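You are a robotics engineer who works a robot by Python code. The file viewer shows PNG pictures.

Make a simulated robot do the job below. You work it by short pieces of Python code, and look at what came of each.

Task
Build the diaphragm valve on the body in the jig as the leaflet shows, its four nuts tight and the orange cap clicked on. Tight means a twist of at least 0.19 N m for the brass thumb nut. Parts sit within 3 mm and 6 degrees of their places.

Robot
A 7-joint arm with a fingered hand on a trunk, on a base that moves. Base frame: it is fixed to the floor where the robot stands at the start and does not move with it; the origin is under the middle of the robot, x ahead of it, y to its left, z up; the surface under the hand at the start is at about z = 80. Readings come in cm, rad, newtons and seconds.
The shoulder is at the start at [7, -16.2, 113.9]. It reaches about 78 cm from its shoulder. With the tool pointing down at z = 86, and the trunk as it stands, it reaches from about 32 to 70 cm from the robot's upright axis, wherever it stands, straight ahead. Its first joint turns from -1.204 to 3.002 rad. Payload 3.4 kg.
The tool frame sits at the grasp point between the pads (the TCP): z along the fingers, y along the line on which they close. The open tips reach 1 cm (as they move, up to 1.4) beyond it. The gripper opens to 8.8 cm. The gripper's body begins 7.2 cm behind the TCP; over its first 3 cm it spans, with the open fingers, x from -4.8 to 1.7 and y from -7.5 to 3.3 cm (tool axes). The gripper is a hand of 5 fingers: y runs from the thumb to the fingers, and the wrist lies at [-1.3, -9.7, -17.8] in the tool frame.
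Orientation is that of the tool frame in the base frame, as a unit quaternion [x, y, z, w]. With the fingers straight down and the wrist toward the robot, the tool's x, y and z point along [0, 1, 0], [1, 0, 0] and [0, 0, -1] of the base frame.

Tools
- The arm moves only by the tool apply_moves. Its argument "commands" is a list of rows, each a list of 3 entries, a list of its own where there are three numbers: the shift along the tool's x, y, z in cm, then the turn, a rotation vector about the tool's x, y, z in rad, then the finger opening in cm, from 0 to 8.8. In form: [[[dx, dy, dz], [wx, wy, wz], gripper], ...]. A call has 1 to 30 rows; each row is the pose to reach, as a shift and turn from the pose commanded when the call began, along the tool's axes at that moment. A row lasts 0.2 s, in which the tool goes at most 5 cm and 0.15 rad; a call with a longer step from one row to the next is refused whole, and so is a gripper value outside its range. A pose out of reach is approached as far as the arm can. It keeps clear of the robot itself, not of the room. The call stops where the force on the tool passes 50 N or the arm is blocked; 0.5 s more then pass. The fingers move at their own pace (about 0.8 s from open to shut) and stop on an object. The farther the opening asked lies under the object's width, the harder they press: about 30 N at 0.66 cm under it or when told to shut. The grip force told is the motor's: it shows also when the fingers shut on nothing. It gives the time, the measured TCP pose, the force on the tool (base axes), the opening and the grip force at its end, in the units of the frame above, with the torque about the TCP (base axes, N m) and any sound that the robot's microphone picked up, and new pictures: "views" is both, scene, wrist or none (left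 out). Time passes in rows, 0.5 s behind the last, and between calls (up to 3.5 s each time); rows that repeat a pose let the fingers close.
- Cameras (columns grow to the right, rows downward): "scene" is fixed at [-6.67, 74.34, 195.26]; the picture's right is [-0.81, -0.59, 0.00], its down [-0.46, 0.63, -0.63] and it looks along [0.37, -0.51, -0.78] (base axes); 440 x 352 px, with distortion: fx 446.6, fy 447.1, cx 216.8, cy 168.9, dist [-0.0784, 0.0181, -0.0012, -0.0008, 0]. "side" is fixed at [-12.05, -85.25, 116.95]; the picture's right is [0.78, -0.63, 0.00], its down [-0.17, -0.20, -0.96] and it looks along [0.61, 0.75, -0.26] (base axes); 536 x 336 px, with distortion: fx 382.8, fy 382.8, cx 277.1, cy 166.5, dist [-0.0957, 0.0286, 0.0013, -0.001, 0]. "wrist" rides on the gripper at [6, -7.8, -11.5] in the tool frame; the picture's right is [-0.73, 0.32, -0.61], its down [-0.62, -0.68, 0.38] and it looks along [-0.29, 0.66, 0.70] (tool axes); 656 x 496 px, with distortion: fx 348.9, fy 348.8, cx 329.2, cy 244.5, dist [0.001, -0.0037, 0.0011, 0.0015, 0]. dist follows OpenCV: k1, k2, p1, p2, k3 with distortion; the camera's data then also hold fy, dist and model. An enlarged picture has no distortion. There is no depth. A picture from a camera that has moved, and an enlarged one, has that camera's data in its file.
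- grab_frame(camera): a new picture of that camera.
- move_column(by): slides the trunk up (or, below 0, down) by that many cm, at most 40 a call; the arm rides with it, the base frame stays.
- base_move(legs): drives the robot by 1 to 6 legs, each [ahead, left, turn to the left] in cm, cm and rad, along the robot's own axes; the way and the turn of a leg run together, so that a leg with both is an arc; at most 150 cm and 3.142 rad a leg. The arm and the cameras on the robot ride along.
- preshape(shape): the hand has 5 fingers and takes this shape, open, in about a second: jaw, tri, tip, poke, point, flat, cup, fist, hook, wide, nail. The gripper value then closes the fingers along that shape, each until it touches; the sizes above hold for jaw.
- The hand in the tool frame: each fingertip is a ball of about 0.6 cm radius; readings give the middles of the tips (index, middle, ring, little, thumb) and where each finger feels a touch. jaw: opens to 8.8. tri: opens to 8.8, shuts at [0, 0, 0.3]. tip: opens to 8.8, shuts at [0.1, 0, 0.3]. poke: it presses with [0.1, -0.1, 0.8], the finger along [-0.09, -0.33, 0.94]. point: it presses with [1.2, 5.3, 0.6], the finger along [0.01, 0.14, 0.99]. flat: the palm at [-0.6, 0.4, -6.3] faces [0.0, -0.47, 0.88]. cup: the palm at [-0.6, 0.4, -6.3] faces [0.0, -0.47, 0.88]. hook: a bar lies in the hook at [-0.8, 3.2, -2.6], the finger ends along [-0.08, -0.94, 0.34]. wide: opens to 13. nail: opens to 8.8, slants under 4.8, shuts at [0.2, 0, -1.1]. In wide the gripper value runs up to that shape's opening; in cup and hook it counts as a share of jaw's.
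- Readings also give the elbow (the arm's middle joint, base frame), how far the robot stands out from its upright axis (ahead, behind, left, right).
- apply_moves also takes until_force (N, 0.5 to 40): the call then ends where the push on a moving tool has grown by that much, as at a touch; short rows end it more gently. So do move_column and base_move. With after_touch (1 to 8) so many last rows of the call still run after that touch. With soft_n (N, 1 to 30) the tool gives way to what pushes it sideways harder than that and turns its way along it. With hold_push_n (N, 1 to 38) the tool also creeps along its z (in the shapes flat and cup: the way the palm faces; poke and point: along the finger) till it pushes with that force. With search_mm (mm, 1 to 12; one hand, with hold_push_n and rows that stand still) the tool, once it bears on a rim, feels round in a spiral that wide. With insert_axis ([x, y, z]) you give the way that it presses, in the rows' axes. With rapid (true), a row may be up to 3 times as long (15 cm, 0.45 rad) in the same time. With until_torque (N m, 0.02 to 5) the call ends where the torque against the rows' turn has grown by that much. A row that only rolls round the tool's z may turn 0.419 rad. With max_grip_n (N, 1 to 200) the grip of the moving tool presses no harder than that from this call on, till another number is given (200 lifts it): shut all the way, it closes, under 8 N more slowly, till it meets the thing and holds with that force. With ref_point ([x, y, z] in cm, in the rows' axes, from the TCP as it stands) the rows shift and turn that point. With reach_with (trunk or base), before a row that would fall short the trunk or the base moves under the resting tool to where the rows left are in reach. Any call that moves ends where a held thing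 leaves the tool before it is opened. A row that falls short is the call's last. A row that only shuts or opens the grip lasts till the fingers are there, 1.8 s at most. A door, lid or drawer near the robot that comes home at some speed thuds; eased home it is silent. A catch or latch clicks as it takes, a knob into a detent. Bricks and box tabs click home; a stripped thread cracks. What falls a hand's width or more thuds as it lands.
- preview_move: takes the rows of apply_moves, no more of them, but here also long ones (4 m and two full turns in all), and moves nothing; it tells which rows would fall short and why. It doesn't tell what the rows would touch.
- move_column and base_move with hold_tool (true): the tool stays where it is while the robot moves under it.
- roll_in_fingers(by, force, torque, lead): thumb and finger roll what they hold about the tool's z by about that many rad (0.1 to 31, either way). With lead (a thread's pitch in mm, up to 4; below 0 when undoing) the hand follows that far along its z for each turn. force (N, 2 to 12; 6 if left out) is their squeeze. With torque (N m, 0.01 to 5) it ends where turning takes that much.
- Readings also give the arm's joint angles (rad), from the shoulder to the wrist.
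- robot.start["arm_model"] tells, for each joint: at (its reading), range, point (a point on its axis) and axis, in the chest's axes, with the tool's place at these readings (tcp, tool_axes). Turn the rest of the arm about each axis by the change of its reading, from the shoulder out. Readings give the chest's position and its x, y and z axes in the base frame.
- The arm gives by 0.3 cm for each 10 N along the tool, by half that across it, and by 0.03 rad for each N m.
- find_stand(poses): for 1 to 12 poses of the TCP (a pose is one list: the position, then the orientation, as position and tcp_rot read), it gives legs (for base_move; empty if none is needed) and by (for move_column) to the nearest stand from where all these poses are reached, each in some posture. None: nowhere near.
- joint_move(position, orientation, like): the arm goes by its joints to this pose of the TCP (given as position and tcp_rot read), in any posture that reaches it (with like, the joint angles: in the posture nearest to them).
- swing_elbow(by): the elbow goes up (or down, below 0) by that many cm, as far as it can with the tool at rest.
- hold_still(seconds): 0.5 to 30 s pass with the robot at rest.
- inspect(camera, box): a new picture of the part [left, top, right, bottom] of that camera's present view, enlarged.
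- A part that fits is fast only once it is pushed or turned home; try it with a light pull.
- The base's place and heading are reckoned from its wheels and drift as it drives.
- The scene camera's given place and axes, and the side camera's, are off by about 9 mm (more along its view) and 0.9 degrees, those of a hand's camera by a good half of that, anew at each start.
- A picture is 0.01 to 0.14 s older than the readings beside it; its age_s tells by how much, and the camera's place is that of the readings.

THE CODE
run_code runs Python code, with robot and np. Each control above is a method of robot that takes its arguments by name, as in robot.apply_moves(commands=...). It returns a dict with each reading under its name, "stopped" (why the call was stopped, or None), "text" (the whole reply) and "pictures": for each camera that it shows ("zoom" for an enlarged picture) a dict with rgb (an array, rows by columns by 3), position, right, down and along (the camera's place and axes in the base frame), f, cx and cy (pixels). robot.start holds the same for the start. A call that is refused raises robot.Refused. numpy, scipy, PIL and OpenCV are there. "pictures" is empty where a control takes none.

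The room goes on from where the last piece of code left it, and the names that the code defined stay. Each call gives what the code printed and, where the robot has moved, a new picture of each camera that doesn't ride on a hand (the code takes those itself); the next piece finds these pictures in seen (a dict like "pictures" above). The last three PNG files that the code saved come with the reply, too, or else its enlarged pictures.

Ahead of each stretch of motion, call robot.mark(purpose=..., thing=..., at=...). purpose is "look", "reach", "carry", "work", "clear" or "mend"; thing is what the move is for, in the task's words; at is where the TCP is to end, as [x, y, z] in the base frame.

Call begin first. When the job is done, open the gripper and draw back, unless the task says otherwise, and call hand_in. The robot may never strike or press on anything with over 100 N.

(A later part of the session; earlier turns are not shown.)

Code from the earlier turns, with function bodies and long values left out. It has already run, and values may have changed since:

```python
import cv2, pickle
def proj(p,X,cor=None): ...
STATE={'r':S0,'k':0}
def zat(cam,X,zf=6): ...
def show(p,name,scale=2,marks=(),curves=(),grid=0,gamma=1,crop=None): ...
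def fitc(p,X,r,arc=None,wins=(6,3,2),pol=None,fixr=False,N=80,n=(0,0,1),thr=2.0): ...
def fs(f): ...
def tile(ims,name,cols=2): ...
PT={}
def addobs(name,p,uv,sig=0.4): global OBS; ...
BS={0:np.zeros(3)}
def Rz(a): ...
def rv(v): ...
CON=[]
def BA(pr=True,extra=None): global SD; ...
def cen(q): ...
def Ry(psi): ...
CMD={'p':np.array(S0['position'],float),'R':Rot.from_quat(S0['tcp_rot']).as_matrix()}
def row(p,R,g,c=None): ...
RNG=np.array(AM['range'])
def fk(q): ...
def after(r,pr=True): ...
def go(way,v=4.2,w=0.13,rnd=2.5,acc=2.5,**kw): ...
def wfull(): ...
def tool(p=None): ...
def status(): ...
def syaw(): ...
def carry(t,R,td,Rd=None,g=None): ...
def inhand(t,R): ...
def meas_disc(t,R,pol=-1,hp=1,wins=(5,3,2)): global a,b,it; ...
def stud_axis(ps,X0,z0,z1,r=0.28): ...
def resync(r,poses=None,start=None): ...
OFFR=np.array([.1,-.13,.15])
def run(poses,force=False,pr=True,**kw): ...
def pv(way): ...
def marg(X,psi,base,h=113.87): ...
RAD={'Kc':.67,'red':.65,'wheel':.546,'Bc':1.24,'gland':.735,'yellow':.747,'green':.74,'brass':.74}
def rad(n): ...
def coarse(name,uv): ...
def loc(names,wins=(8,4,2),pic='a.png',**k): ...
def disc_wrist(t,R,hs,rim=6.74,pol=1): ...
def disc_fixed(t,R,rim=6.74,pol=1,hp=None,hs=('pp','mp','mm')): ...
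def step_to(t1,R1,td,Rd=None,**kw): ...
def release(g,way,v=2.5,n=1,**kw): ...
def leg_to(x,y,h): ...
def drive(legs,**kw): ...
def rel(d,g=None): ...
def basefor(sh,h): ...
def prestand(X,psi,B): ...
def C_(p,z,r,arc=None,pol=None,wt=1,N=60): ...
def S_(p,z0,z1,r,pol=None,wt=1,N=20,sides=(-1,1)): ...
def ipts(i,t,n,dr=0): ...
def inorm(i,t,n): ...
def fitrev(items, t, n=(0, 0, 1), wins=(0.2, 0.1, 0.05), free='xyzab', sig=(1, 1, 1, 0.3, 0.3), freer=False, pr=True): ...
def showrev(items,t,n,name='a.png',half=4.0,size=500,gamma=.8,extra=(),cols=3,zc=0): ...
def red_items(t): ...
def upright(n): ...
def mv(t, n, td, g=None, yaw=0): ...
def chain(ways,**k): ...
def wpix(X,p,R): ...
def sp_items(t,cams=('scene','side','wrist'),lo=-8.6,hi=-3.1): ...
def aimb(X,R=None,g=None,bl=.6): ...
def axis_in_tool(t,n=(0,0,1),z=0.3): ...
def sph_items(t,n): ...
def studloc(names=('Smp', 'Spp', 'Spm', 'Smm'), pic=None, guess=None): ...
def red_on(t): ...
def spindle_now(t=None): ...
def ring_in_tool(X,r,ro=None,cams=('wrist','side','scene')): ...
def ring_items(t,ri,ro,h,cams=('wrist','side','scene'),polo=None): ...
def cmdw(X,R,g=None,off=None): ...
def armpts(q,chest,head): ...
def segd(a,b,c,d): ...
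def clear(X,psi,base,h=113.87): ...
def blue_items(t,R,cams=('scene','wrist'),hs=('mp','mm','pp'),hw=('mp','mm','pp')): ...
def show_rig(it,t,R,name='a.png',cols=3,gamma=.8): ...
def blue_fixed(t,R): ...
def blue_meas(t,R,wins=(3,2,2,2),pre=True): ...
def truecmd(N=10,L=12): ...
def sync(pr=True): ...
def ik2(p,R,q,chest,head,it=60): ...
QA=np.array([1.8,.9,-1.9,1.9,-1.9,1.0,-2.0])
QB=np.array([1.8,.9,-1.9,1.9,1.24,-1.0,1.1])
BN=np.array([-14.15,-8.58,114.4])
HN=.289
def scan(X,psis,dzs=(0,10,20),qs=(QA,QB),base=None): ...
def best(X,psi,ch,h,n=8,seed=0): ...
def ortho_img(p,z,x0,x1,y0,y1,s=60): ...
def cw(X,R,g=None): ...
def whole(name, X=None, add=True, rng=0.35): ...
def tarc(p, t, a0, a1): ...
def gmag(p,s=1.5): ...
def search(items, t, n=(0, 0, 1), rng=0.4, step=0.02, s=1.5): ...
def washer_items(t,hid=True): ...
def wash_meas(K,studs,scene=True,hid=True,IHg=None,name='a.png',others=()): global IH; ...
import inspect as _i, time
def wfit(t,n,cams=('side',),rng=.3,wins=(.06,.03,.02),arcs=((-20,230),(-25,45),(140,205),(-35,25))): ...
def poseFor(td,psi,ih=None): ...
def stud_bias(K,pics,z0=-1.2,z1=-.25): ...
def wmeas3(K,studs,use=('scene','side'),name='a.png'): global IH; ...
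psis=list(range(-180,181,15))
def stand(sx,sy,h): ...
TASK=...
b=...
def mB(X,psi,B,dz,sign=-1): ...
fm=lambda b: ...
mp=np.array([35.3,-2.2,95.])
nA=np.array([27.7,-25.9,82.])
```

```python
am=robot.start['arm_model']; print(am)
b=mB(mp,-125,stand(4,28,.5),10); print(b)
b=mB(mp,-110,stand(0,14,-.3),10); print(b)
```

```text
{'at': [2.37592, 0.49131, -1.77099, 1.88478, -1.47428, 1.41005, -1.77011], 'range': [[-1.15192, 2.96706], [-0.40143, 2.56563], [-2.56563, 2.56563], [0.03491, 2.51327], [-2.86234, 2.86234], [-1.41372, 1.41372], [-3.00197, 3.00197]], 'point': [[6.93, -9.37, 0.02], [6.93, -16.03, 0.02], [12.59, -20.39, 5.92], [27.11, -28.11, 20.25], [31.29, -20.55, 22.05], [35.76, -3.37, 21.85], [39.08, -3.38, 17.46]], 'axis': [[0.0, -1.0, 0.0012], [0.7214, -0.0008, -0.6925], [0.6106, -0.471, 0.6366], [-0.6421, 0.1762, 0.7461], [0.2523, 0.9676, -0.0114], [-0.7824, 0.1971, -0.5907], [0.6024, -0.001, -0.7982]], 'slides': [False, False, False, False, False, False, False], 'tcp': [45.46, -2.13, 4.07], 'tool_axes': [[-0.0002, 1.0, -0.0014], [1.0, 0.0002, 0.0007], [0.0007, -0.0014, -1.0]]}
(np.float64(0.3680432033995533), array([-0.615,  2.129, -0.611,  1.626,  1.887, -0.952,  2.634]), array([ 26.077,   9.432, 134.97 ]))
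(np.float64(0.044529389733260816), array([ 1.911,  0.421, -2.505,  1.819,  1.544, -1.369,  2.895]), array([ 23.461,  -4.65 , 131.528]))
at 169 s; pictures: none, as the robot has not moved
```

```python
def ik3(X,R,q,ch,h,fix=(2,),it=25):
    p=Rz(-h)@(np.array(X,float)-ch); R=Rz(-h)@R; q=np.array(q,float); fr=[i for i in range(7) if i not in fix]
    for k in range(it):
        a,b,J=fk(q); e=np.r_[(p-a)/20,cv2.Rodrigues(R@b.T)[0].ravel()]
        if np.linalg.norm(e)<1e-4: break
        Jm=np.array([np.r_[np.cross(ax,a-o)/20,ax] for o,ax in J]).T[:,fr]; dq=np.linalg.solve(Jm.T@Jm+1e-4*np.eye(len(fr)),Jm.T@e); q[fr]+=dq*min(1,.5/max(np.abs(dq).max(),1e-9))
    q[4:]=(q[4:]+np.pi)%(2*np.pi)-np.pi
    return q,np.linalg.norm(e)*20,np.minimum(q-RNG[:,0],RNG[:,1]-q),Rz(h)@J[3][0]+ch
def flipq(q):
    q=q.copy(); q[4]=(q[4]+2*np.pi)%(2*np.pi)-np.pi; q[5]=-q[5]; q[6]=(q[6]+2*np.pi)%(2*np.pi)-np.pi; return q
def solveAB(X,psi,B,dz,q3s=(-2.45,-2.2,-1.9,-1.6)):
    ch=np.array([B[0],B[1],114.0+dz]); R=Ry(psi) if np.isscalar(psi) else psi; ps=np.degrees(np.arctan2(R[1,1],R[0,1])); out={}
    sh=ch+Rz(B[2])@np.array([7,-16.2,0]); bear=np.degrees(np.arctan2(X[1]-sh[1],X[0]-sh[0])); rel_=(ps-bear+180)%360-180
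    for nm in 'AB':
        bm=None
        for q3 in q3s:
            q0=np.array([1.8,.8,q3,1.7,-1.9,1.1,-2.1-np.radians(rel_)]); q0=flipq(q0) if nm=='B' else q0
            q,e,m,el=ik3(X,R,q0,ch,B[2])
            if e<.05 and (q[5]>0)==(nm=='A') and (bm is None or m.min()>bm[0]): bm=(m.min(),q,el,int(m.argmin())+1)
        out[nm]=bm
    return out
f2=lambda b:'   --  ' if b is None else '%5.2f/%d'%(b[0],b[3])
for sx,sy in [(0,14),(0,22),(6,22),(4,30)]:
    for h in (-.2,.2,.6):
        B=stand(sx,sy,h); s=''
        for dz in (-8,4,14):
            s+=' |'
            for psi in (-110,-135): o=solveAB(mp,psi,B,dz,(-2.47,-2.3)); s+=f2(o['A'])+f2(o['B'])
        print(sx,sy,'%5.2f'%h,s)
```

```text
0 14 -0.20  |-0.23/6-0.23/6-0.33/6-0.33/6 |-0.09/6-0.09/6-0.14/6-0.14/6 | 0.02/6 0.02/6-0.01/6-0.06/7
0 14  0.20  |-0.54/6-0.54/6-0.58/6-0.58/6 |-0.30/6-0.30/6-0.31/6-0.31/6 |-0.06/6-0.06/6-0.07/6-0.07/7
0 14  0.60  |-1.01/6-1.01/6-0.98/6-0.98/6 |-0.61/6-0.62/6-0.59/6-0.59/6 |-0.18/6-0.19/6-0.17/6-0.17/6
0 22 -0.20  |-0.28/6-0.28/6-0.39/6-0.39/6 |-0.11/6-0.11/6-0.18/6-0.18/6 | 0.05/6 0.05/6-0.01/6-0.01/6
0 22  0.20  |-0.61/6-0.61/6-0.65/6-0.65/6 |-0.33/6-0.33/6-0.35/6-0.35/6 |-0.03/6-0.04/6-0.07/6-0.07/6
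0 22  0.60  |-1.13/6-1.13/6-1.12/6-1.12/6 |-0.70/6-0.70/6-0.68/6-0.68/6 |-0.18/6-0.18/6-0.19/6-0.19/6
6 22 -0.20  |-0.39/6-0.39/6-0.46/6-0.46/6 |-0.21/6-0.21/6-0.24/6-0.24/6 |-0.03/6-0.03/6-0.04/6-0.04/6
6 22  0.20  |-0.83/6-0.83/6-0.83/6-0.83/6 |-0.50/6-0.50/6-0.49/6-0.49/6 |-0.14/6-0.14/6-0.14/6-0.14/6
6 22  0.60  |-1.34/6-1.34/6-1.49/6-1.49/6 |-1.07/6-1.07/6-1.01/6-1.01/6 |-0.29/6-0.29/6-0.30/6-0.30/6
4 30 -0.20  |-0.35/6-0.35/6-0.45/6-0.45/6 |-0.14/6-0.14/6-0.21/6-0.21/6 | 0.08/6 0.08/6 0.00/6 0.00/6
4 30  0.20  |-0.77/6-0.77/6-0.78/6-0.78/6 |-0.42/6-0.42/6-0.44/6-0.44/6 |-0.03/6-0.03/6-0.07/6-0.07/6
4 30  0.60  |   --     --     --     --   |   --     --     --     --   |-0.22/6-0.22/6-0.22/6-0.22/6
at 169 s; pictures: none, as the robot has not moved
```

```python
def solveAB(X,psi,B,dz,q3s=(-2.45,-2.2,-1.9,-1.6),post='AB'):
    ch=np.array([B[0],B[1],114.0+dz]); R=Ry(psi) if np.isscalar(psi) else psi; ps=np.degrees(np.arctan2(R[1,1],R[0,1])); out={'A':None,'B':None}
    sh=ch+Rz(B[2])@np.array([7,-16.2,0]); bear=np.degrees(np.arctan2(X[1]-sh[1],X[0]-sh[0])); rel_=(ps-bear+180)%360-180
    for q3 in q3s:
        q0=np.array([1.6,.6,q3,1.4,-1.9-np.radians(rel_)*.3,1.1,-2.1-np.radians(rel_)*.8]); q,e,m,el=ik3(X,R,q0,ch,B[2],it=30)
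        if e>.05 or q[3]<0: continue
        for nm in post:
            qq,ee,mm_,ell=(q,e,m,el) if (q[5]>0)==(nm=='A') else ik3(X,R,flipq(q),ch,B[2])
            if ee<.05 and (qq[5]>0)==(nm=='A') and (out[nm] is None or mm_.min()>out[nm][0]): out[nm]=(mm_.min(),qq,ell,int(mm_.argmin())+1)
    return out
psis=(-90,-110,-130,-150,190,170,150,130,110)
print(' '*20+''.join('%9d'%p for p in psis))
for sx,sy,h in [(5.4,-21.7,.29),(7,-14,.2),(7,-8,.1)]:
    B=stand(sx,sy,h)
    for dz in (14,22,30):
        O=[solveAB(mp,psi,B,dz,(-2.45,-2.2,-1.9)) for psi in psis]
        for nm in 'AB': print('%3d %3d %4.2f dz%2d %s '%(sx,sy,h,dz,nm)+'  '.join(f2(o[nm]) for o in O))
```

```text
-90     -110     -130     -150      190      170      150      130      110
  5 -21 0.29 dz14 A  0.08/6   0.05/6   0.06/6   0.11/6   0.12/3   0.26/6   0.37/3   0.54/6   0.67/3
  5 -21 0.29 dz14 B -0.05/7   0.05/6   0.06/6   0.10/6   0.12/3   0.26/6   0.37/3   0.54/6   0.67/3
  5 -21 0.29 dz22 A  0.08/6   0.07/6   0.08/6   0.12/3   0.12/6   0.29/6   0.37/3   0.61/6   0.67/3
  5 -21 0.29 dz22 B -0.04/7   0.06/7   0.08/6   0.12/3   0.12/6   0.29/6   0.37/3   0.61/6   0.67/3
  5 -21 0.29 dz30 A  0.09/6   0.07/6   0.06/6   0.09/6   0.12/3   0.27/6   0.38/6   0.64/6   0.67/3
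  5 -21 0.29 dz30 B -0.13/7  -0.04/7   0.06/6   0.09/6   0.12/3   0.27/6   0.38/6   0.63/6   0.67/3
  7 -14 0.20 dz14 A  0.10/6   0.12/3   0.12/3   0.12/3   0.12/6   0.26/6   0.37/3   0.49/6   0.54/4
  7 -14 0.20 dz14 B  0.09/7   0.12/3   0.12/3   0.12/3   0.12/6   0.26/6   0.37/3   0.49/6   0.54/4
  7 -14 0.20 dz22 A  0.09/6   0.12/3   0.12/3   0.12/3   0.18/6   0.32/6   0.37/3   0.57/6   0.67/3
  7 -14 0.20 dz22 B  0.09/6   0.12/3   0.12/3   0.12/3   0.18/6   0.32/6   0.37/3   0.57/6   0.67/3
  7 -14 0.20 dz30 A  0.11/6   0.12/3   0.12/3   0.12/3   0.21/6   0.35/6   0.40/6   0.63/6   0.67/3
  7 -14 0.20 dz30 B  0.04/7   0.12/3   0.12/3   0.12/3   0.21/6   0.35/6   0.40/6   0.63/6   0.67/3
  7  -8 0.10 dz14 A  0.06/6   0.10/6   0.12/3   0.12/3   0.12/3   0.21/6   0.37/3   0.41/6   0.54/4
  7  -8 0.10 dz14 B  0.06/6   0.10/6   0.12/3   0.12/3   0.12/3   0.21/6   0.37/3   0.41/6   0.54/4
  7  -8 0.10 dz22 A  0.05/6   0.11/6   0.12/3   0.12/3   0.15/6   0.28/6   0.37/3   0.50/6   0.67/3
  7  -8 0.10 dz22 B  0.05/6   0.11/6   0.12/3   0.12/3   0.15/6   0.28/6   0.37/3   0.50/6   0.67/3
  7  -8 0.10 dz30 A  0.09/6   0.12/3   0.12/3   0.12/3   0.20/6   0.32/6   0.37/3   0.56/6   0.67/3
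  7  -8 0.10 dz30 B  0.05/7   0.12/3   0.12/3   0.12/3   0.20/6   0.32/6   0.37/3   0.56/6   0.67/3
at 169 s; pictures: none, as the robot has not moved
```

```python
TASK=[('w1',[46.3,-27.4,81.1],-80),('mp',[35.3,-2.2,93],-125),('mp2',[35.3,-2.2,97],-135),('mp3',[35.3,-2.2,95.5],-170),('w4',[44.95,-42.5,81.1],-75),('pp',[43.7,-2.2,93],125),('pp2',[43.7,-2.2,96],145),('nA',[27.7,-25.9,82],20),('nD',[26,-40.5,82],-20),('pm',[43.7,-10.6,95],45),('mm',[35.3,-10.6,95],-25),('mm2',[35.3,-10.6,95],-65),('yel',[53.8,-39.9,82.5],-30),('disc',[47,-48,81.3],-40),('cap',[25.3,-19.9,81],30),('top',[39.5,-6.4,108],30),('whl',[47.5,12.6,80.7],0)]
f3=lambda o:(lambda b:'  -- ' if b is None else '%5.2f'%b[0])(max([v for v in o.values() if v is not None],key=lambda b:b[0],default=None))
print(' '*31+' '.join('%5s'%t[0] for t in TASK))
for sx,sy,h in [(5,-14,.2),(7,-14,.2),(5,-17,.1),(4,-12,0),(7,-17,.3)]:
    B=stand(sx,sy,h)
    for dz in (14,20):
        print('%2d %2d %5.2f %s dz%2d '%(sx,sy,h,np.round(B[:2]),dz)+' '.join(f3(solveAB(np.array(X),psi,B,dz,(-2.47,-2.2,-1.8))) for _,X,psi in TASK))
B=stand(6,-14,.2)
for psi in (-25,-60,-90,-120,-150,-180,150,120,90,60,30):
    o=solveAB(mp,psi,B,18,(-2.45,)); print(psi,[None if v is None else (np.round(v[1],2)) for v in o.values()],np.round(o['A'][2]) if o['A'] else '')
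```

```text
w1    mp   mp2   mp3    w4    pp   pp2    nA    nD    pm    mm   mm2   yel  disc   cap   top   whl
 5 -14  0.20 [-5.  0.] dz14  0.22  0.10  0.10  0.10  0.43  0.37  0.21  0.51  0.44  0.54 -0.09 -0.05  0.77  0.77  0.43  0.14  0.37
 5 -14  0.20 [-5.  0.] dz20  0.36  0.10  0.10  0.12  0.59  0.37  0.24  0.74  0.34  0.68 -0.05 -0.03  0.42  0.48  0.68  0.19  0.43
 7 -14  0.20 [-3.  0.] dz14  0.19  0.10  0.10  0.12  0.41  0.37  0.27  0.47  0.37  0.46 -0.16 -0.08  0.77  0.77  0.40  0.06  0.37
 7 -14  0.20 [-3.  0.] dz20  0.33  0.10  0.10  0.16  0.56  0.41  0.31  0.71  0.38  0.60 -0.12 -0.06  0.68  0.68  0.65  0.11  0.45
 5 -17  0.10 [-4. -2.] dz14  0.16  0.10  0.10  0.10  0.37  0.37  0.22  0.45  0.58  0.53 -0.06  0.03  0.77  0.77  0.39  0.15  0.33
 5 -17  0.10 [-4. -2.] dz20  0.29  0.10  0.10  0.11  0.48  0.37  0.24  0.68  0.51  0.67 -0.06  0.00  0.64  0.72  0.64  0.20  0.22
 4 -12  0.00 [-3.  4.] dz14  0.23  0.10  0.10  0.10  0.45  0.37  0.16  0.57  0.72  0.60 -0.03 -0.02  0.73  0.75  0.48  0.18  0.35
 4 -12  0.00 [-3.  4.] dz20  0.37  0.10  0.10  0.10  0.63  0.37  0.18  0.77  0.49  0.73 -0.01 -0.02   --    --   0.72  0.22  0.34
 7 -17  0.30 [-4. -4.] dz14  0.16  0.10  0.10  0.12  0.37  0.40  0.29  0.41  0.35  0.45 -0.15 -0.04  0.77  0.77  0.36  0.07  0.37
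 7 -17  0.30 [-4. -4.] dz20  0.30  0.10  0.10  0.17  0.50  0.45  0.33  0.65  0.30  0.59 -0.12 -0.03  0.77  0.77  0.61  0.12  0.42
-25 [array([ 1.6 ,  0.3 , -2.45,  2.19, -2.4 ,  1.49, -0.31]), array([ 1.6 ,  0.3 , -2.45,  2.19,  0.74, -1.49,  2.83])] [ 37. -15. 131.]
-60 [array([ 1.66,  0.14, -2.45,  1.99, -1.88,  1.4 ,  0.05]), array([ 1.66,  0.14, -2.45,  1.99,  1.27, -1.4 , -3.09])] [ 37. -10. 132.]
-90 [array([ 1.67,  0.11, -2.45,  1.79, -1.49,  1.33,  0.21]), array([ 1.67,  0.11, -2.45,  1.79,  1.66, -1.33, -2.93])] [ 37.  -9. 133.]
-120 [array([ 1.66,  0.14, -2.45,  1.62, -1.16,  1.29,  0.36]), array([ 1.66,  0.14, -2.45,  1.62,  1.98, -1.29, -2.78])] [ 37. -10. 133.]
-150 [array([ 1.64,  0.23, -2.45,  1.52, -0.9 ,  1.22,  0.56]), array([ 1.65,  0.23, -2.45,  1.52,  2.25, -1.22, -2.59])] [ 37. -13. 132.]
-180 [array([ 1.64,  0.36, -2.45,  1.52, -0.7 ,  1.08,  0.8 ]), array([ 1.64,  0.36, -2.45,  1.52,  2.44, -1.08, -2.34])] [ 37. -17. 132.]
150 [array([ 1.65,  0.51, -2.45,  1.61, -0.59,  0.83,  1.08]), array([ 1.65,  0.51, -2.45,  1.61,  2.55, -0.83, -2.06])] [ 36. -22. 132.]
120 [array([ 1.66,  0.67, -2.45,  1.78, -0.63,  0.49,  1.47]), array([ 1.66,  0.67, -2.45,  1.78,  2.52, -0.49, -1.67])] [ 34. -26. 132.]
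90 [array([ 1.65,  0.8 , -2.45,  1.98, -1.64,  0.16,  2.81]), array([ 1.65,  0.8 , -2.45,  1.98,  1.51, -0.16, -0.33])] [ 33. -30. 132.]
60 [array([ 1.61,  0.83, -2.45,  2.16, -2.99,  0.51, -1.76]), array([ 1.61,  0.83, -2.45,  2.16,  0.15, -0.51,  1.38])] [ 32. -30. 131.]
30 [array([ 1.56,  0.71, -2.45,  2.27, -3.02,  1.02, -1.23]), array([ 1.56,  0.71, -2.45,  2.27,  0.12, -1.02,  1.91])] [ 34. -27. 130.]
at 169 s; pictures: none, as the robot has not moved
```

```python
mm=np.array([35.3,-10.56,95.]); pp=np.array([43.7,-2.2,95.]); pm=np.array([43.7,-10.56,95.])
def mA(X,psi,B,dz,q3s=(-2.5,)): 
    o=solveAB(X,psi,B,dz,q3s,'A')['A']; return -9 if o is None else o[0] if o[3]!=3 else np.sort(np.minimum(o[1]-RNG[:,0],RNG[:,1]-o[1]))[1]
t0_=time.time()
for sx,sy,h in [(0,-16,-.2),(0,-16,.1),(3,-16,-.2),(3,-16,.1),(0,-10,-.2),(0,-10,.1),(3,-10,-.2),(3,-10,.1),(2,-20,.1),(2,-20,-.2)]:
    B=stand(sx,sy,h); s=''
    for nm,X,ps,dzs in (('mm',mm,(-30,-60),(-6,4,16)),('mp',mp,(-125,-155),(10,20)),('pp',pp,(145,120),(10,20))):
        s+=' %s '%nm+' '.join('%5.2f'%min(mA(X,psi,B,dz) for psi in ps) for dz in dzs)
    print('%2d %3d %5.2f %s'%(sx,sy,h,np.round(B[:2])),s)
print(time.time()-t0_)
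```

```text
0 -16 -0.20 [-4.  1.]  mm  0.19  0.19  0.14 mp  0.02  0.04 pp  0.04 -0.13
 0 -16  0.10 [-9. -1.]  mm  0.15  0.13  0.09 mp  0.01  0.05 pp  0.03 -0.13
 3 -16 -0.20 [-1.  1.]  mm  0.08  0.08  0.04 mp -0.00  0.05 pp  0.20  0.20
 3 -16  0.10 [-6. -1.]  mm  0.08  0.08  0.00 mp  0.09  0.12 pp  0.19  0.20
 0 -10 -0.20 [-4.  7.]  mm  0.14  0.14  0.10 mp  0.08  0.10 pp  0.03 -0.04
 0 -10  0.10 [-9.  5.]  mm  0.02  0.02  0.04 mp  0.03  0.10 pp  0.02 -0.04
 3 -10 -0.20 [-1.  7.]  mm  0.02  0.02  0.02 mp  0.17  0.16 pp  0.17  0.19
 3 -10  0.10 [-6.  5.]  mm  0.02 -0.01 -0.02 mp  0.09  0.15 pp  0.16  0.19
 2 -20  0.10 [-7. -5.]  mm  0.18  0.18  0.07 mp  0.03  0.05 pp  0.14  0.09
 2 -20 -0.20 [-2. -3.]  mm -0.01 -0.00  0.13 mp -0.11 -0.06 pp  0.14  0.09
0.7345921993255615
at 169 s; pictures: none, as the robot has not moved
```

```python
M=stand(2.7,-15.5,.1); print(M, leg_to(*M))
for nm,X,psi in [('w1',[46.3,-27.4,81.1],-88),('w4',[44.95,-42.5,81.1],-85),('over',[41,-9,107],-105),('over2',[35.3,-2.2,106],-120),('over3',[36,-10,104],-110),('nA',[27.7,-25.9,82],-70),('nB',[33.8,-32.9,82],-70),('pm',pm,45),('pm',pm,20),('yel',[53.8,-39.9,82.5],-30),('disc',[47,-48,81.3],-40),('cap',[25.3,-19.9,81],20),('top',[39.5,-6.4,108],20),('whl',[47.5,12.6,80.7],0)]:
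    print(nm,psi,[f2(solveAB(np.array(X),psi,M,dz,(-2.5,-2.3,-2.,-1.7),'A')['A']) for dz in (4,10,16,22)])
```

```text
[-5.882 -0.08   0.1  ] [10.204520100805645, 6.319256197279659, -0.18899999999999997]
w1 -88 [' 0.07/3', ' 0.16/6', ' 0.27/3', ' 0.32/6']
w4 -85 [' 0.24/6', ' 0.28/6', ' 0.43/6', '   --  ']
over -105 ['-0.17/6', '-0.08/6', '-0.02/6', ' 0.03/6']
over2 -120 ['-0.12/6', '-0.02/6', ' 0.05/6', ' 0.07/3']
over3 -110 ['-0.07/6', ' 0.01/6', ' 0.06/6', ' 0.07/3']
nA -70 ['-0.18/6', '-0.09/6', ' 0.02/6', ' 0.07/6']
nB -70 [' 0.02/6', ' 0.07/6', ' 0.19/6', ' 0.27/3']
pm 45 [' 0.28/7', ' 0.36/7', ' 0.44/7', ' 0.50/5']
pm 20 [' 0.38/4', ' 0.44/6', ' 0.28/5', ' 0.14/5']
yel -30 [' 0.61/5', ' 0.58/5', ' 0.65/4', '   --  ']
disc -40 [' 0.57/3', ' 0.54/5', ' 0.57/5', '   --  ']
cap 20 ['-0.12/5', ' 0.07/5', ' 0.22/5', ' 0.31/5']
top 20 [' 0.25/4', ' 0.21/4', ' 0.22/4', ' 0.28/4']
whl 0 [' 0.28/6', ' 0.35/5', ' 0.28/5', '   --  ']
at 169 s; pictures: none, as the robot has not moved
```

```python
robot.mark(purpose='clear',thing='second washer on its stud',at=[35.3,-10.8,107.8])
run([(CMD['p'].copy(),CMD['R'],2.8)])
r=after(robot.move_column(by=15)); CMD['p']=np.array(r['position'])+OFFR; print(r['chest position'])
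robot.mark(purpose='reach',thing='third steel washer',at=[46.3,-27.4,83.8])
r=drive([leg_to(*M)]); sync()
w=wfull(); tile([show(w,None,1.2,marks=[proj(w,PT[n]) for n in ['Smm','Smp','Spm','Spp','w1','w4','green','yellow']]),show(zat('side',cen('S'),5),None,1.45),show(zat('scene',cen('S'),5),None,1.5)],'a.png',2)
```

```text
t 170.0 stop None pos [35.14, -11.23, 92.83] dcmd [-0.072 -0.181  0.049] drot(mrad) [-0.5  1.9 -0.8] F [-0.1, 0.1, -0.2] M [0.01, -0.04, -0.02] g 2.74 0.1
  q [1.99, 0.831, -2.274, 2.3, -2.297, 1.325, -0.693] tips [[0.17, 2.03, -1.06], [-0.88, -0.28, -4.04], [-2.1, -0.52, -4.83], [-3.14, -0.72, -5.27], [0.06, -2.1, -1.13]] {'mean force': [0.01, 0.21, 0.16], "joints allow a turn about the tool's z of": [4.538, -1.222]}
t 172.4 stop None pos [35.14, -11.08, 107.69] dcmd [-0.072 -0.031 14.909] drot(mrad) [-0.5  1.9 -0.8] F [0.8, 0.5, 0.0] M [0.03, 0.05, 0.04] g 2.74 0.0
  q [1.986, 0.831, -2.272, 2.297, -2.3, 1.325, -0.691] tips [[0.17, 2.03, -1.06], [-0.88, -0.28, -4.04], [-2.14, -0.56, -4.68], [-3.15, -0.67, -5.22], [0.06, -2.1, -1.13]] 
[-14.24, -8.22, 129.3]
t 174.3 stop None pos [42.32, -12.46, 107.73] dcmd [-0.1   0.13 -0.15] drot(mrad) [ 3.4  1.2 -2.8] F [0.4, 0.8, -1.0] M [-0.02, -0.01, -0.02] g 2.74 0.0
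  q [1.986, 0.831, -2.272, 2.299, -2.299, 1.325, -0.691] tips [[0.17, 2.03, -1.06], [-0.88, -0.28, -4.04], [-2.14, -0.56, -4.68], [-3.15, -0.67, -5.22], [0.06, -2.1, -1.13]] 
[-5.27, 0.07, 0.103] [-5.61, 0.03, 129.27] [26.17, -34.27, 136.45]
sync [ 0.009  0.223 -0.171] [-0.3 -0.4 -6.7] 0.014 17
at 174 s; pictures: scene, side, a.png
```

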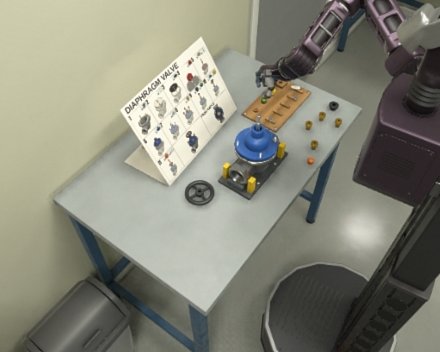

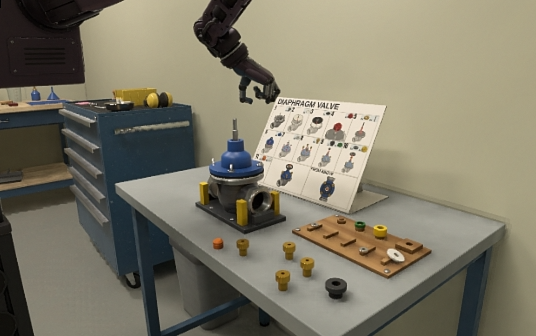

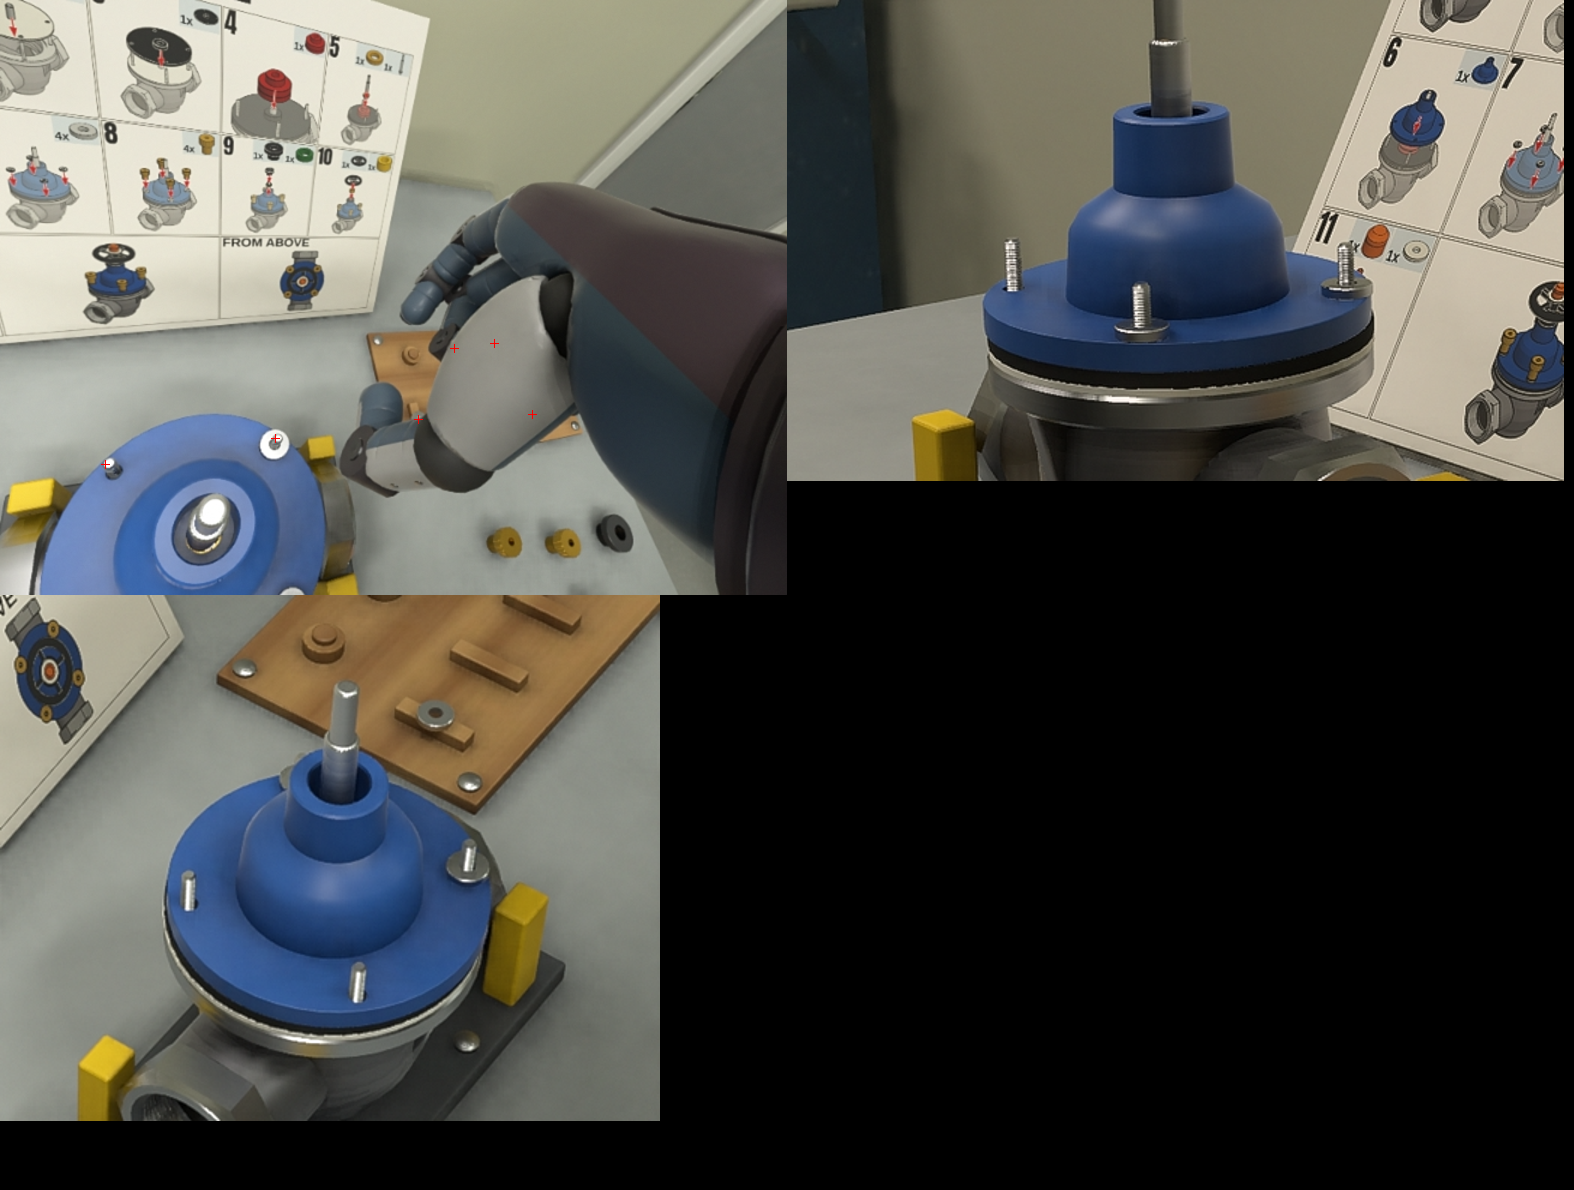

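```python
studloc(('Spp','Spm'),pic='b.png')
loc(['nutB','nutC','gland'],pic='a.png',pol=None,wins=(12,6,3,2))
print(BS[STATE['b']]); status()
def lean(psi,a):
    # hand turned to psi, its body leaning by a (deg) toward the tool's -x
    return Ry(psi)@rv([0,np.radians(a),0])
print((lean(0,12)@np.array([0,0,-1])).round(2), Ry(0)[:,0])
W=PT['w1']
base=[cw([45,-21,104],Ry(-50)),cw([46.3,-27.4,90],Ry(-82)),cw([46.3,-27.4,81.1],Ry(-86))]
print(pv(base))
for a in (0,12):
    print(a,pv(base+[cw([46,-27,90],Ry(-80)),cw([43,-18,105],lean(-80,a)),cw([38,-8,107],lean(-100,a)),cw([35,-2,105],lean(-122,a)),cw([35.3,-2.2,93],lean(-128,a))]))
    print(a,pv(base+[cw([46,-27,90],Ry(-80)),cw([50,-15,100],lean(-150,a)),cw([49,-5,99],lean(-200,a)),cw([43.7,-2.2,97],lean(-225,a)),cw([43.7,-2.2,93],lean(-225,a)),cw([43.7,-2.2,95],lean(-250,a))]))
```

```text
shift 0.025 -0.15 19.0
Spp X=[43.7   -2.362 94.431] r=0.200 rms=0.13 n=80 [ 0.015 -0.152  0.   ] 
Spm X=[ 43.696 -10.725  94.431] r=0.200 rms=0.08 n=80 [ 0.008 -0.158  0.   ] 
station [ 0.     0.     0.     0.002  0.005 -0.012]
nutB X=[ 33.829 -32.998  82.854] r=0.338 rms=0.07 n=80 d [-0.022 -0.013  0.   ]
nutC X=[ 32.136 -39.913  82.853] r=0.336 rms=0.06 n=80 d [-0.028 -0.028  0.   ]
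gland X=[ 31.315 -47.702  82.145] r=0.746 rms=0.08 n=80 d [-0.038 -0.054  0.   ]
cost 68.3 nobs 402
scene [-8.997 -8.695 -3.543 -0.577 -0.329 -1.078] +- [0.766 1.207 1.336 0.177 0.121 0.19 ]
side [ 6.86   0.618  9.513  0.598 -0.077  1.369] +- [0.757 1.565 0.77  0.158 0.087 0.136]
wrist [1.213 2.045 1.139 0.106 0.412 0.079] +- [1.01  0.862 1.126 0.043 0.05  0.044]
base 1 [-0.06   0.287  0.004]
base 2 [0.004 0.326 0.008]
base 3 [0.083 0.303 0.005]
base 4 [0.214 0.281 0.008]
base 5 [0.175 0.381 0.009]
base 6 [0.155 0.51  0.011]
station [ 0.001 -0.     0.     0.002  0.005 -0.019]
[0.155 0.51  0.011]
true [ 42.677 -11.923 107.701] true-cmd [-0.038 -0.092 -0.007] rot [-0.3  1.7  0.8] true-read [ 0.07   0.002 -0.029]
[ 0.   -0.21  0.98] [0. 1. 0.]
ok
0 ok
0 would fall short: row 5, 6, 7, 8, 9 (row 5: joint 3, 6 at its end (1 is at the shoulder); short by 6.4 cm and 0.471 rad; another posture of the arm re
12 ok
12 would fall short: row 5, 6, 7, 8, 9 (row 5: joint 3, 6 at its end (1 is at the shoulder); short by 6.0 cm and 0.471 rad; another posture of the arm re
at 174 s; pictures: scene, side, b.png, a.png
```

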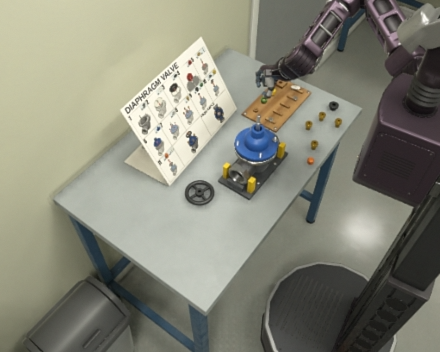

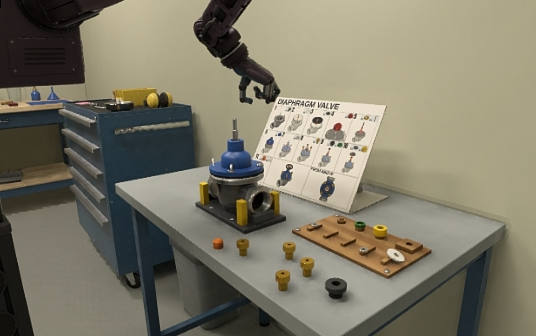

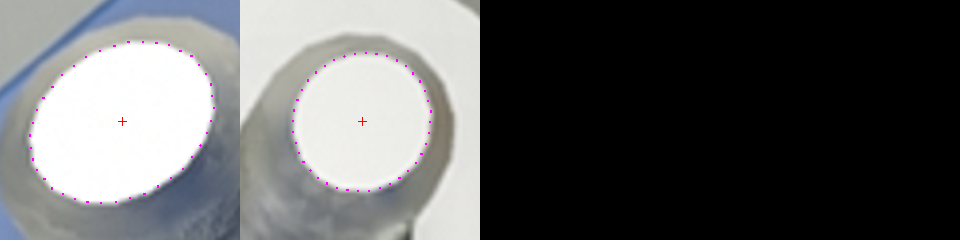

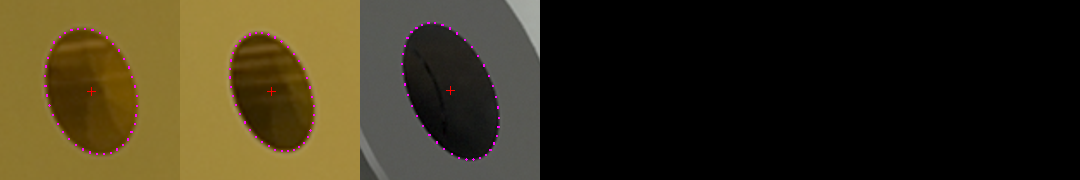

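```python
def pvf(way):
    t=robot.preview_move(commands=[row(*x) for x in way])['text'].split('fingertips')[0].strip(); return 'ok' if 'every row' in t else t[:170]
b4=[cw([45,-30,100],Ry(-55)),cw([44.95,-42.5,88],Ry(-82)),cw([44.95,-42.5,81.1],Ry(-85)),cw([44.95,-42.5,86],Ry(-85))]
print(pvf(b4))
for a in (0,12):
    end=[cw([43.7,-2.2,103],lean(-222,a)),cw([43.7,-2.2,93],lean(-225,a)),cw([43.7,-2.2,95],lean(-250,a))]
    print(a,'over',pvf(b4+[cw([41,-18,105],lean(-85,a)),cw([37,-8,107],lean(-130,a)),cw([38,-4,107],lean(-180,a)),cw([42,-2.2,107],lean(-215,a))]+end))
    print(a,'over2',pvf(b4+[cw([40,-28,98],lean(-120,a)),cw([38,-16,106],lean(-160,a)),cw([40,-8,107.5],lean(-200,a)),cw([43,-3,107],lean(-220,a))]+end))
    print(a,'side',pvf(b4+[cw([41,-32,93],lean(-130,a)),cw([42,-22,98],lean(-180,a)),cw([48,-12,100],lean(-220,a)),cw([47,-3,100],lean(-225,a))]+end[1:]))
c=np.array([39.5,-6.4,104.35]); w=zat('wrist',c,4); show(w,'a.png',1.5,marks=[proj(w,c),proj(w,c-[0,0,5.3])]);
```

```text
ok
0 over would fall short: row 9, 10, 11 (row 9: joint 7 at its end (1 is at the shoulder); short by 1.0 cm and 1.379 rad; another posture of the arm reaches the last pose; with r
0 over2 would fall short: row 6, 7, 8, 9, 10, 11 (row 6: joint 3, 6 at its end (1 is at the shoulder); short by 14.7 cm and 0.698 rad; another posture of the arm reaches the last
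0 side would fall short: row 6, 7, 8, 9, 10 (row 6: joint 3, 6 at its end (1 is at the shoulder); short by 5.7 cm and 0.436 rad; another posture of the arm reaches the last pose
12 over would fall short: row 7, 8, 9, 10, 11 (row 7: joint 3, 6 at its end (1 is at the shoulder); short by 2.1 cm and 0.436 rad; another posture of the arm reaches the last pos
12 over2 would fall short: row 5, 6, 7, 8, 9, 10, 11 (row 5: joint 3, 6 at its end (1 is at the shoulder); short by 0.8 cm and 0.017 rad; another posture of the arm reaches the la
12 side would fall short: row 6, 7, 8, 9, 10 (row 6: joint 3, 6 at its end (1 is at the shoulder); short by 5.0 cm and 0.401 rad; another posture of the arm reaches the last pose
at 174 s; pictures: scene, side, a.png
```

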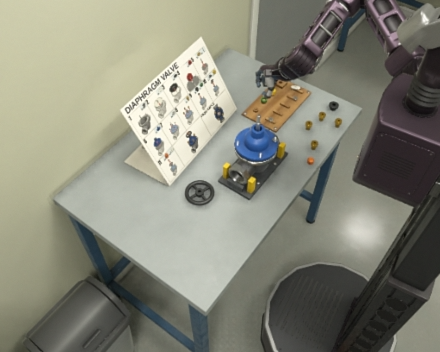

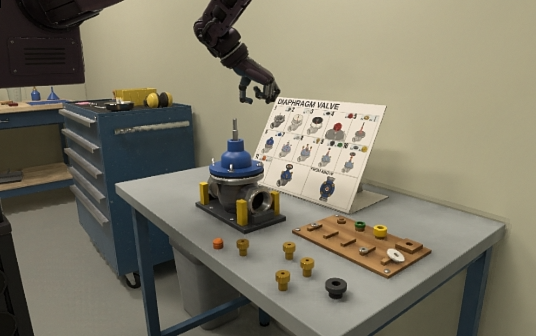

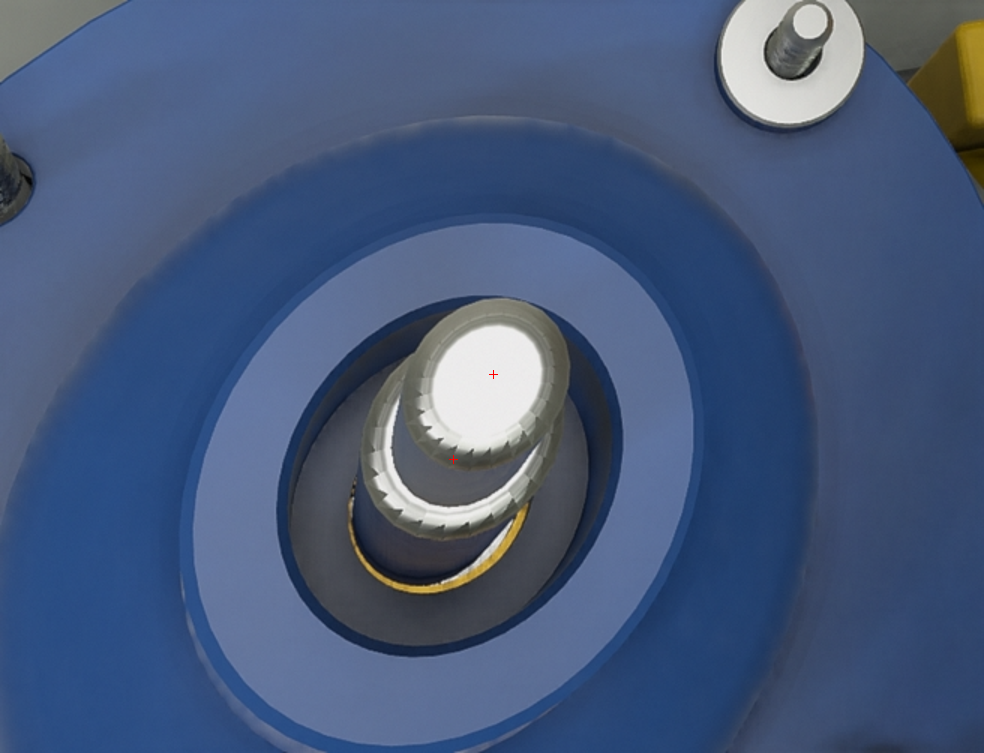

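```python
def rows_unwrap(way):
    out=[];prev=np.zeros(3)
    for x in way:
        r_=row(*x); v=np.array(r_[1]); a=np.linalg.norm(v)
        if a>1e-6:
            v2=v/a*(a-2*np.pi); v=v2 if np.linalg.norm(v2-prev)<np.linalg.norm(v-prev) else v
        prev=v; out.append([r_[0],v.tolist(),r_[2]])
    return out
def pvf(way):
    t=robot.preview_move(commands=rows_unwrap(way))['text'].split('fingertips')[0].strip(); return 'ok' if 'every row' in t else t[:150]
def fwd(psi,a,bear=25):
    # hand turned to psi, its fingers swung by a (deg) toward that bearing
    b=np.radians(bear); return rv(np.array([np.sin(b),-np.cos(b),0])*np.radians(a))@Ry(psi)
print(fwd(0,15)[:,2].round(2))
for a in (0,12):
    end=[cw([43.7,-2.2,97],lean(-225,a)),cw([43.7,-2.2,93],lean(-225,a)),cw([43.7,-2.2,95],lean(-250,a))]
    for f in (10,20,28):
        print(a,f,'side',pvf(b4+[cw([46,-32,94],fwd(-115,f*.6)),cw([48,-22,99],fwd(-155,f)),cw([50,-12,100],fwd(-195,f*.7)),cw([48,-3,99],lean(-222,a))]+end))
it=[C_(w,0,.33,None,None,N=60)]+[S_(zat('scene',c-[0,0,2.5],6),-5.0,-3.1,.69,None,N=20),S_(zat('side',c-[0,0,2.5],6),-5.0,-3.1,.696,None,N=20)]
it+=[S_(it[1]['p'],-2.5,-.4,.49,None,N=14),S_(it[2]['p'],-2.6,-.3,.494,None,N=14)]
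ts,ns=fitrev(it,c,(0,0,1),wins=(.12,.06,.03),free='xyab',freer=True); showrev(it,ts,ns,'a.png',half=4,size=520,zc=-2)
f=fitc(w,[39.43,-6.42,99.05],1.27,wins=(10,5,3,2),pol=None); print('neck',fs(f))
```

```text
[ 0.23  0.11 -0.97]
0 10 side would fall short: row 7, 8 (row 7: joint 3, 6 at its end (1 is at the shoulder); short by 8.1 cm and 0.559 rad; another posture of the arm reaches the
0 20 side ok
0 28 side ok
12 10 side would fall short: row 7, 8 (row 7: joint 3, 6 at its end (1 is at the shoulder); short by 8.1 cm and 0.559 rad; another posture of the arm reaches the
12 20 side would fall short: row 8 (row 8: joint 3, 6 at its end (1 is at the shoulder); short by 6.0 cm and 0.506 rad; another posture of the arm reaches the la
12 28 side would fall short: row 8 (row 8: joint 3, 6 at its end (1 is at the shoulder); short by 4.2 cm and 0.384 rad; another posture of the arm reaches the la
rev [ 39.477  -6.363 104.35 ] tilt deg [0.03 0.61] wrc53/60:0.07 scs36/40:0.13 sis35/40:0.06 scs26/28:0.06 sis15/28:0.11 ('r', array([0.323, 0.701, 0.705, 0.502, 0.485]))
neck X=[39.435 -6.415 99.05 ] r=1.318 rms=0.18 n=78
at 174 s; pictures: scene, side, a.png
```

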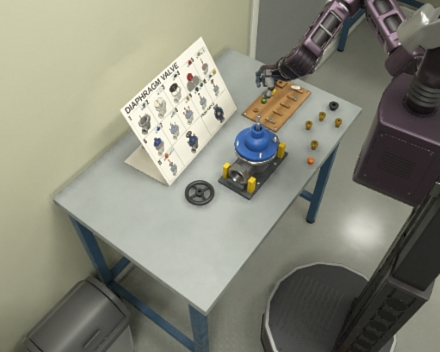

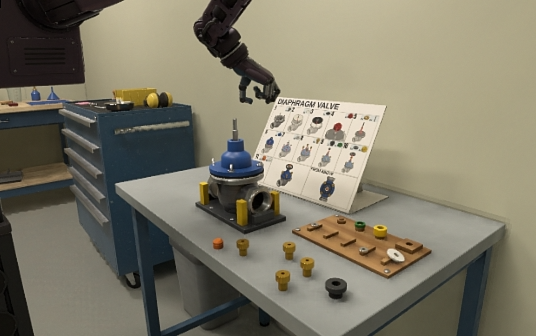

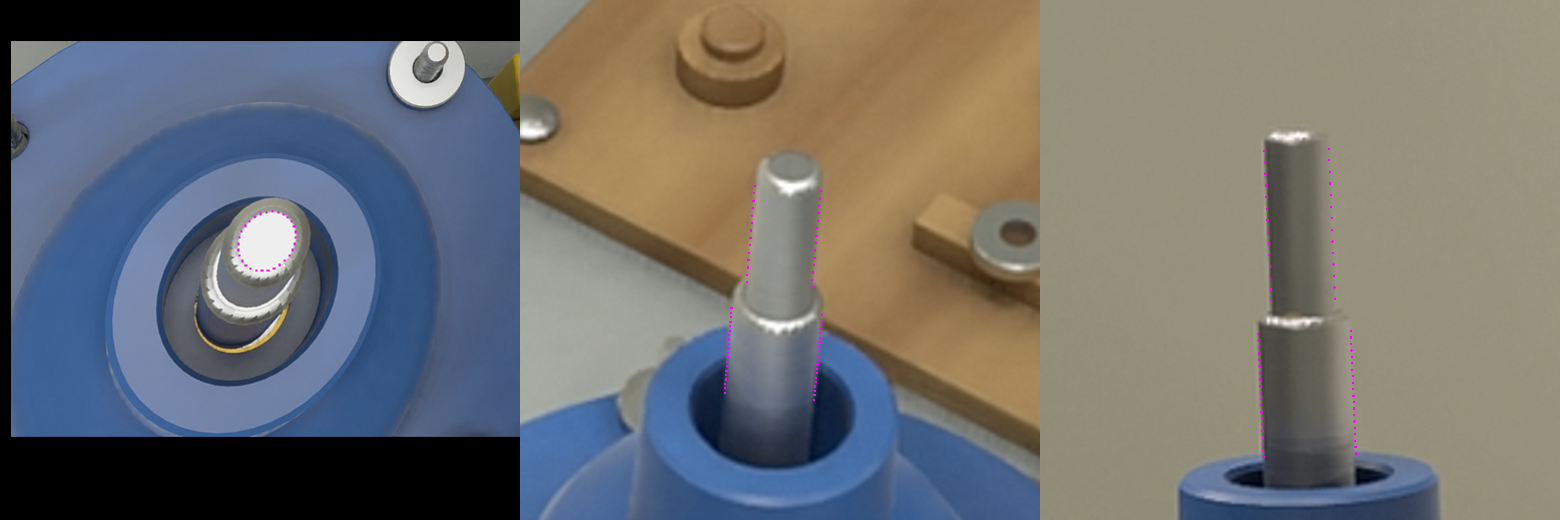

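```python
PT['neck']=np.array([39.435,-6.415,99.05]); RAD['neck']=1.318; addobs('neck',w,f['uv'],1.)
a=zat('scene',PT['neck'],6); fa=fitc(a,PT['neck'],1.318,wins=(4,3,2),pol=None,fixr=True,arc=[(-130,130)]); print('scene neck',fs(fa))
CON.append((['neck'],lambda P:[(P['neck'][2]-99.05)/.05])); SP0=(ts.copy(),ns.copy())
BA(False)
W=PT['w1'].copy(); R1=Ry(-86); G=W-R1[:,0]*.2+R1[:,1]*.1; G[2]=83.0
robot.mark(purpose='reach',thing='third steel washer',at=np.round(G,1).tolist())
go([cw([44.5,-20,104],Ry(-52)),cw([46,-27,90],Ry(-82)),cw(G,R1)],rnd=4)
w=wfull(); tile([show(w,None,1.2,marks=[proj(w,PT[n]) for n in ['w1','w4','green','yellow']]),show(zat('side',W,6),None,1.45)],'a.png',2)
```

```text
scene neck X=[39.446 -6.466 99.05 ] r=1.318 rms=0.36 n=80
t 177.0 stop None pos [45.6, -28.02, 82.84] dcmd [-0.076  0.096 -0.16 ] drot(mrad) [-0.1  2.   0.8] F [0.3, 0.1, -0.3] M [-0.03, 0.01, 0.01] g 2.74 0.1
  q [1.339, 0.578, -2.344, 1.234, -1.967, 1.175, -0.525] tips [[0.17, 2.03, -1.06], [-0.88, -0.28, -4.04], [-2.14, -0.56, -4.68], [-3.15, -0.67, -5.22], [0.06, -2.1, -1.13]] {"joints allow a turn about the tool's z of": [0.873, -1.047]}
at 177 s; pictures: scene, side, a.png
```

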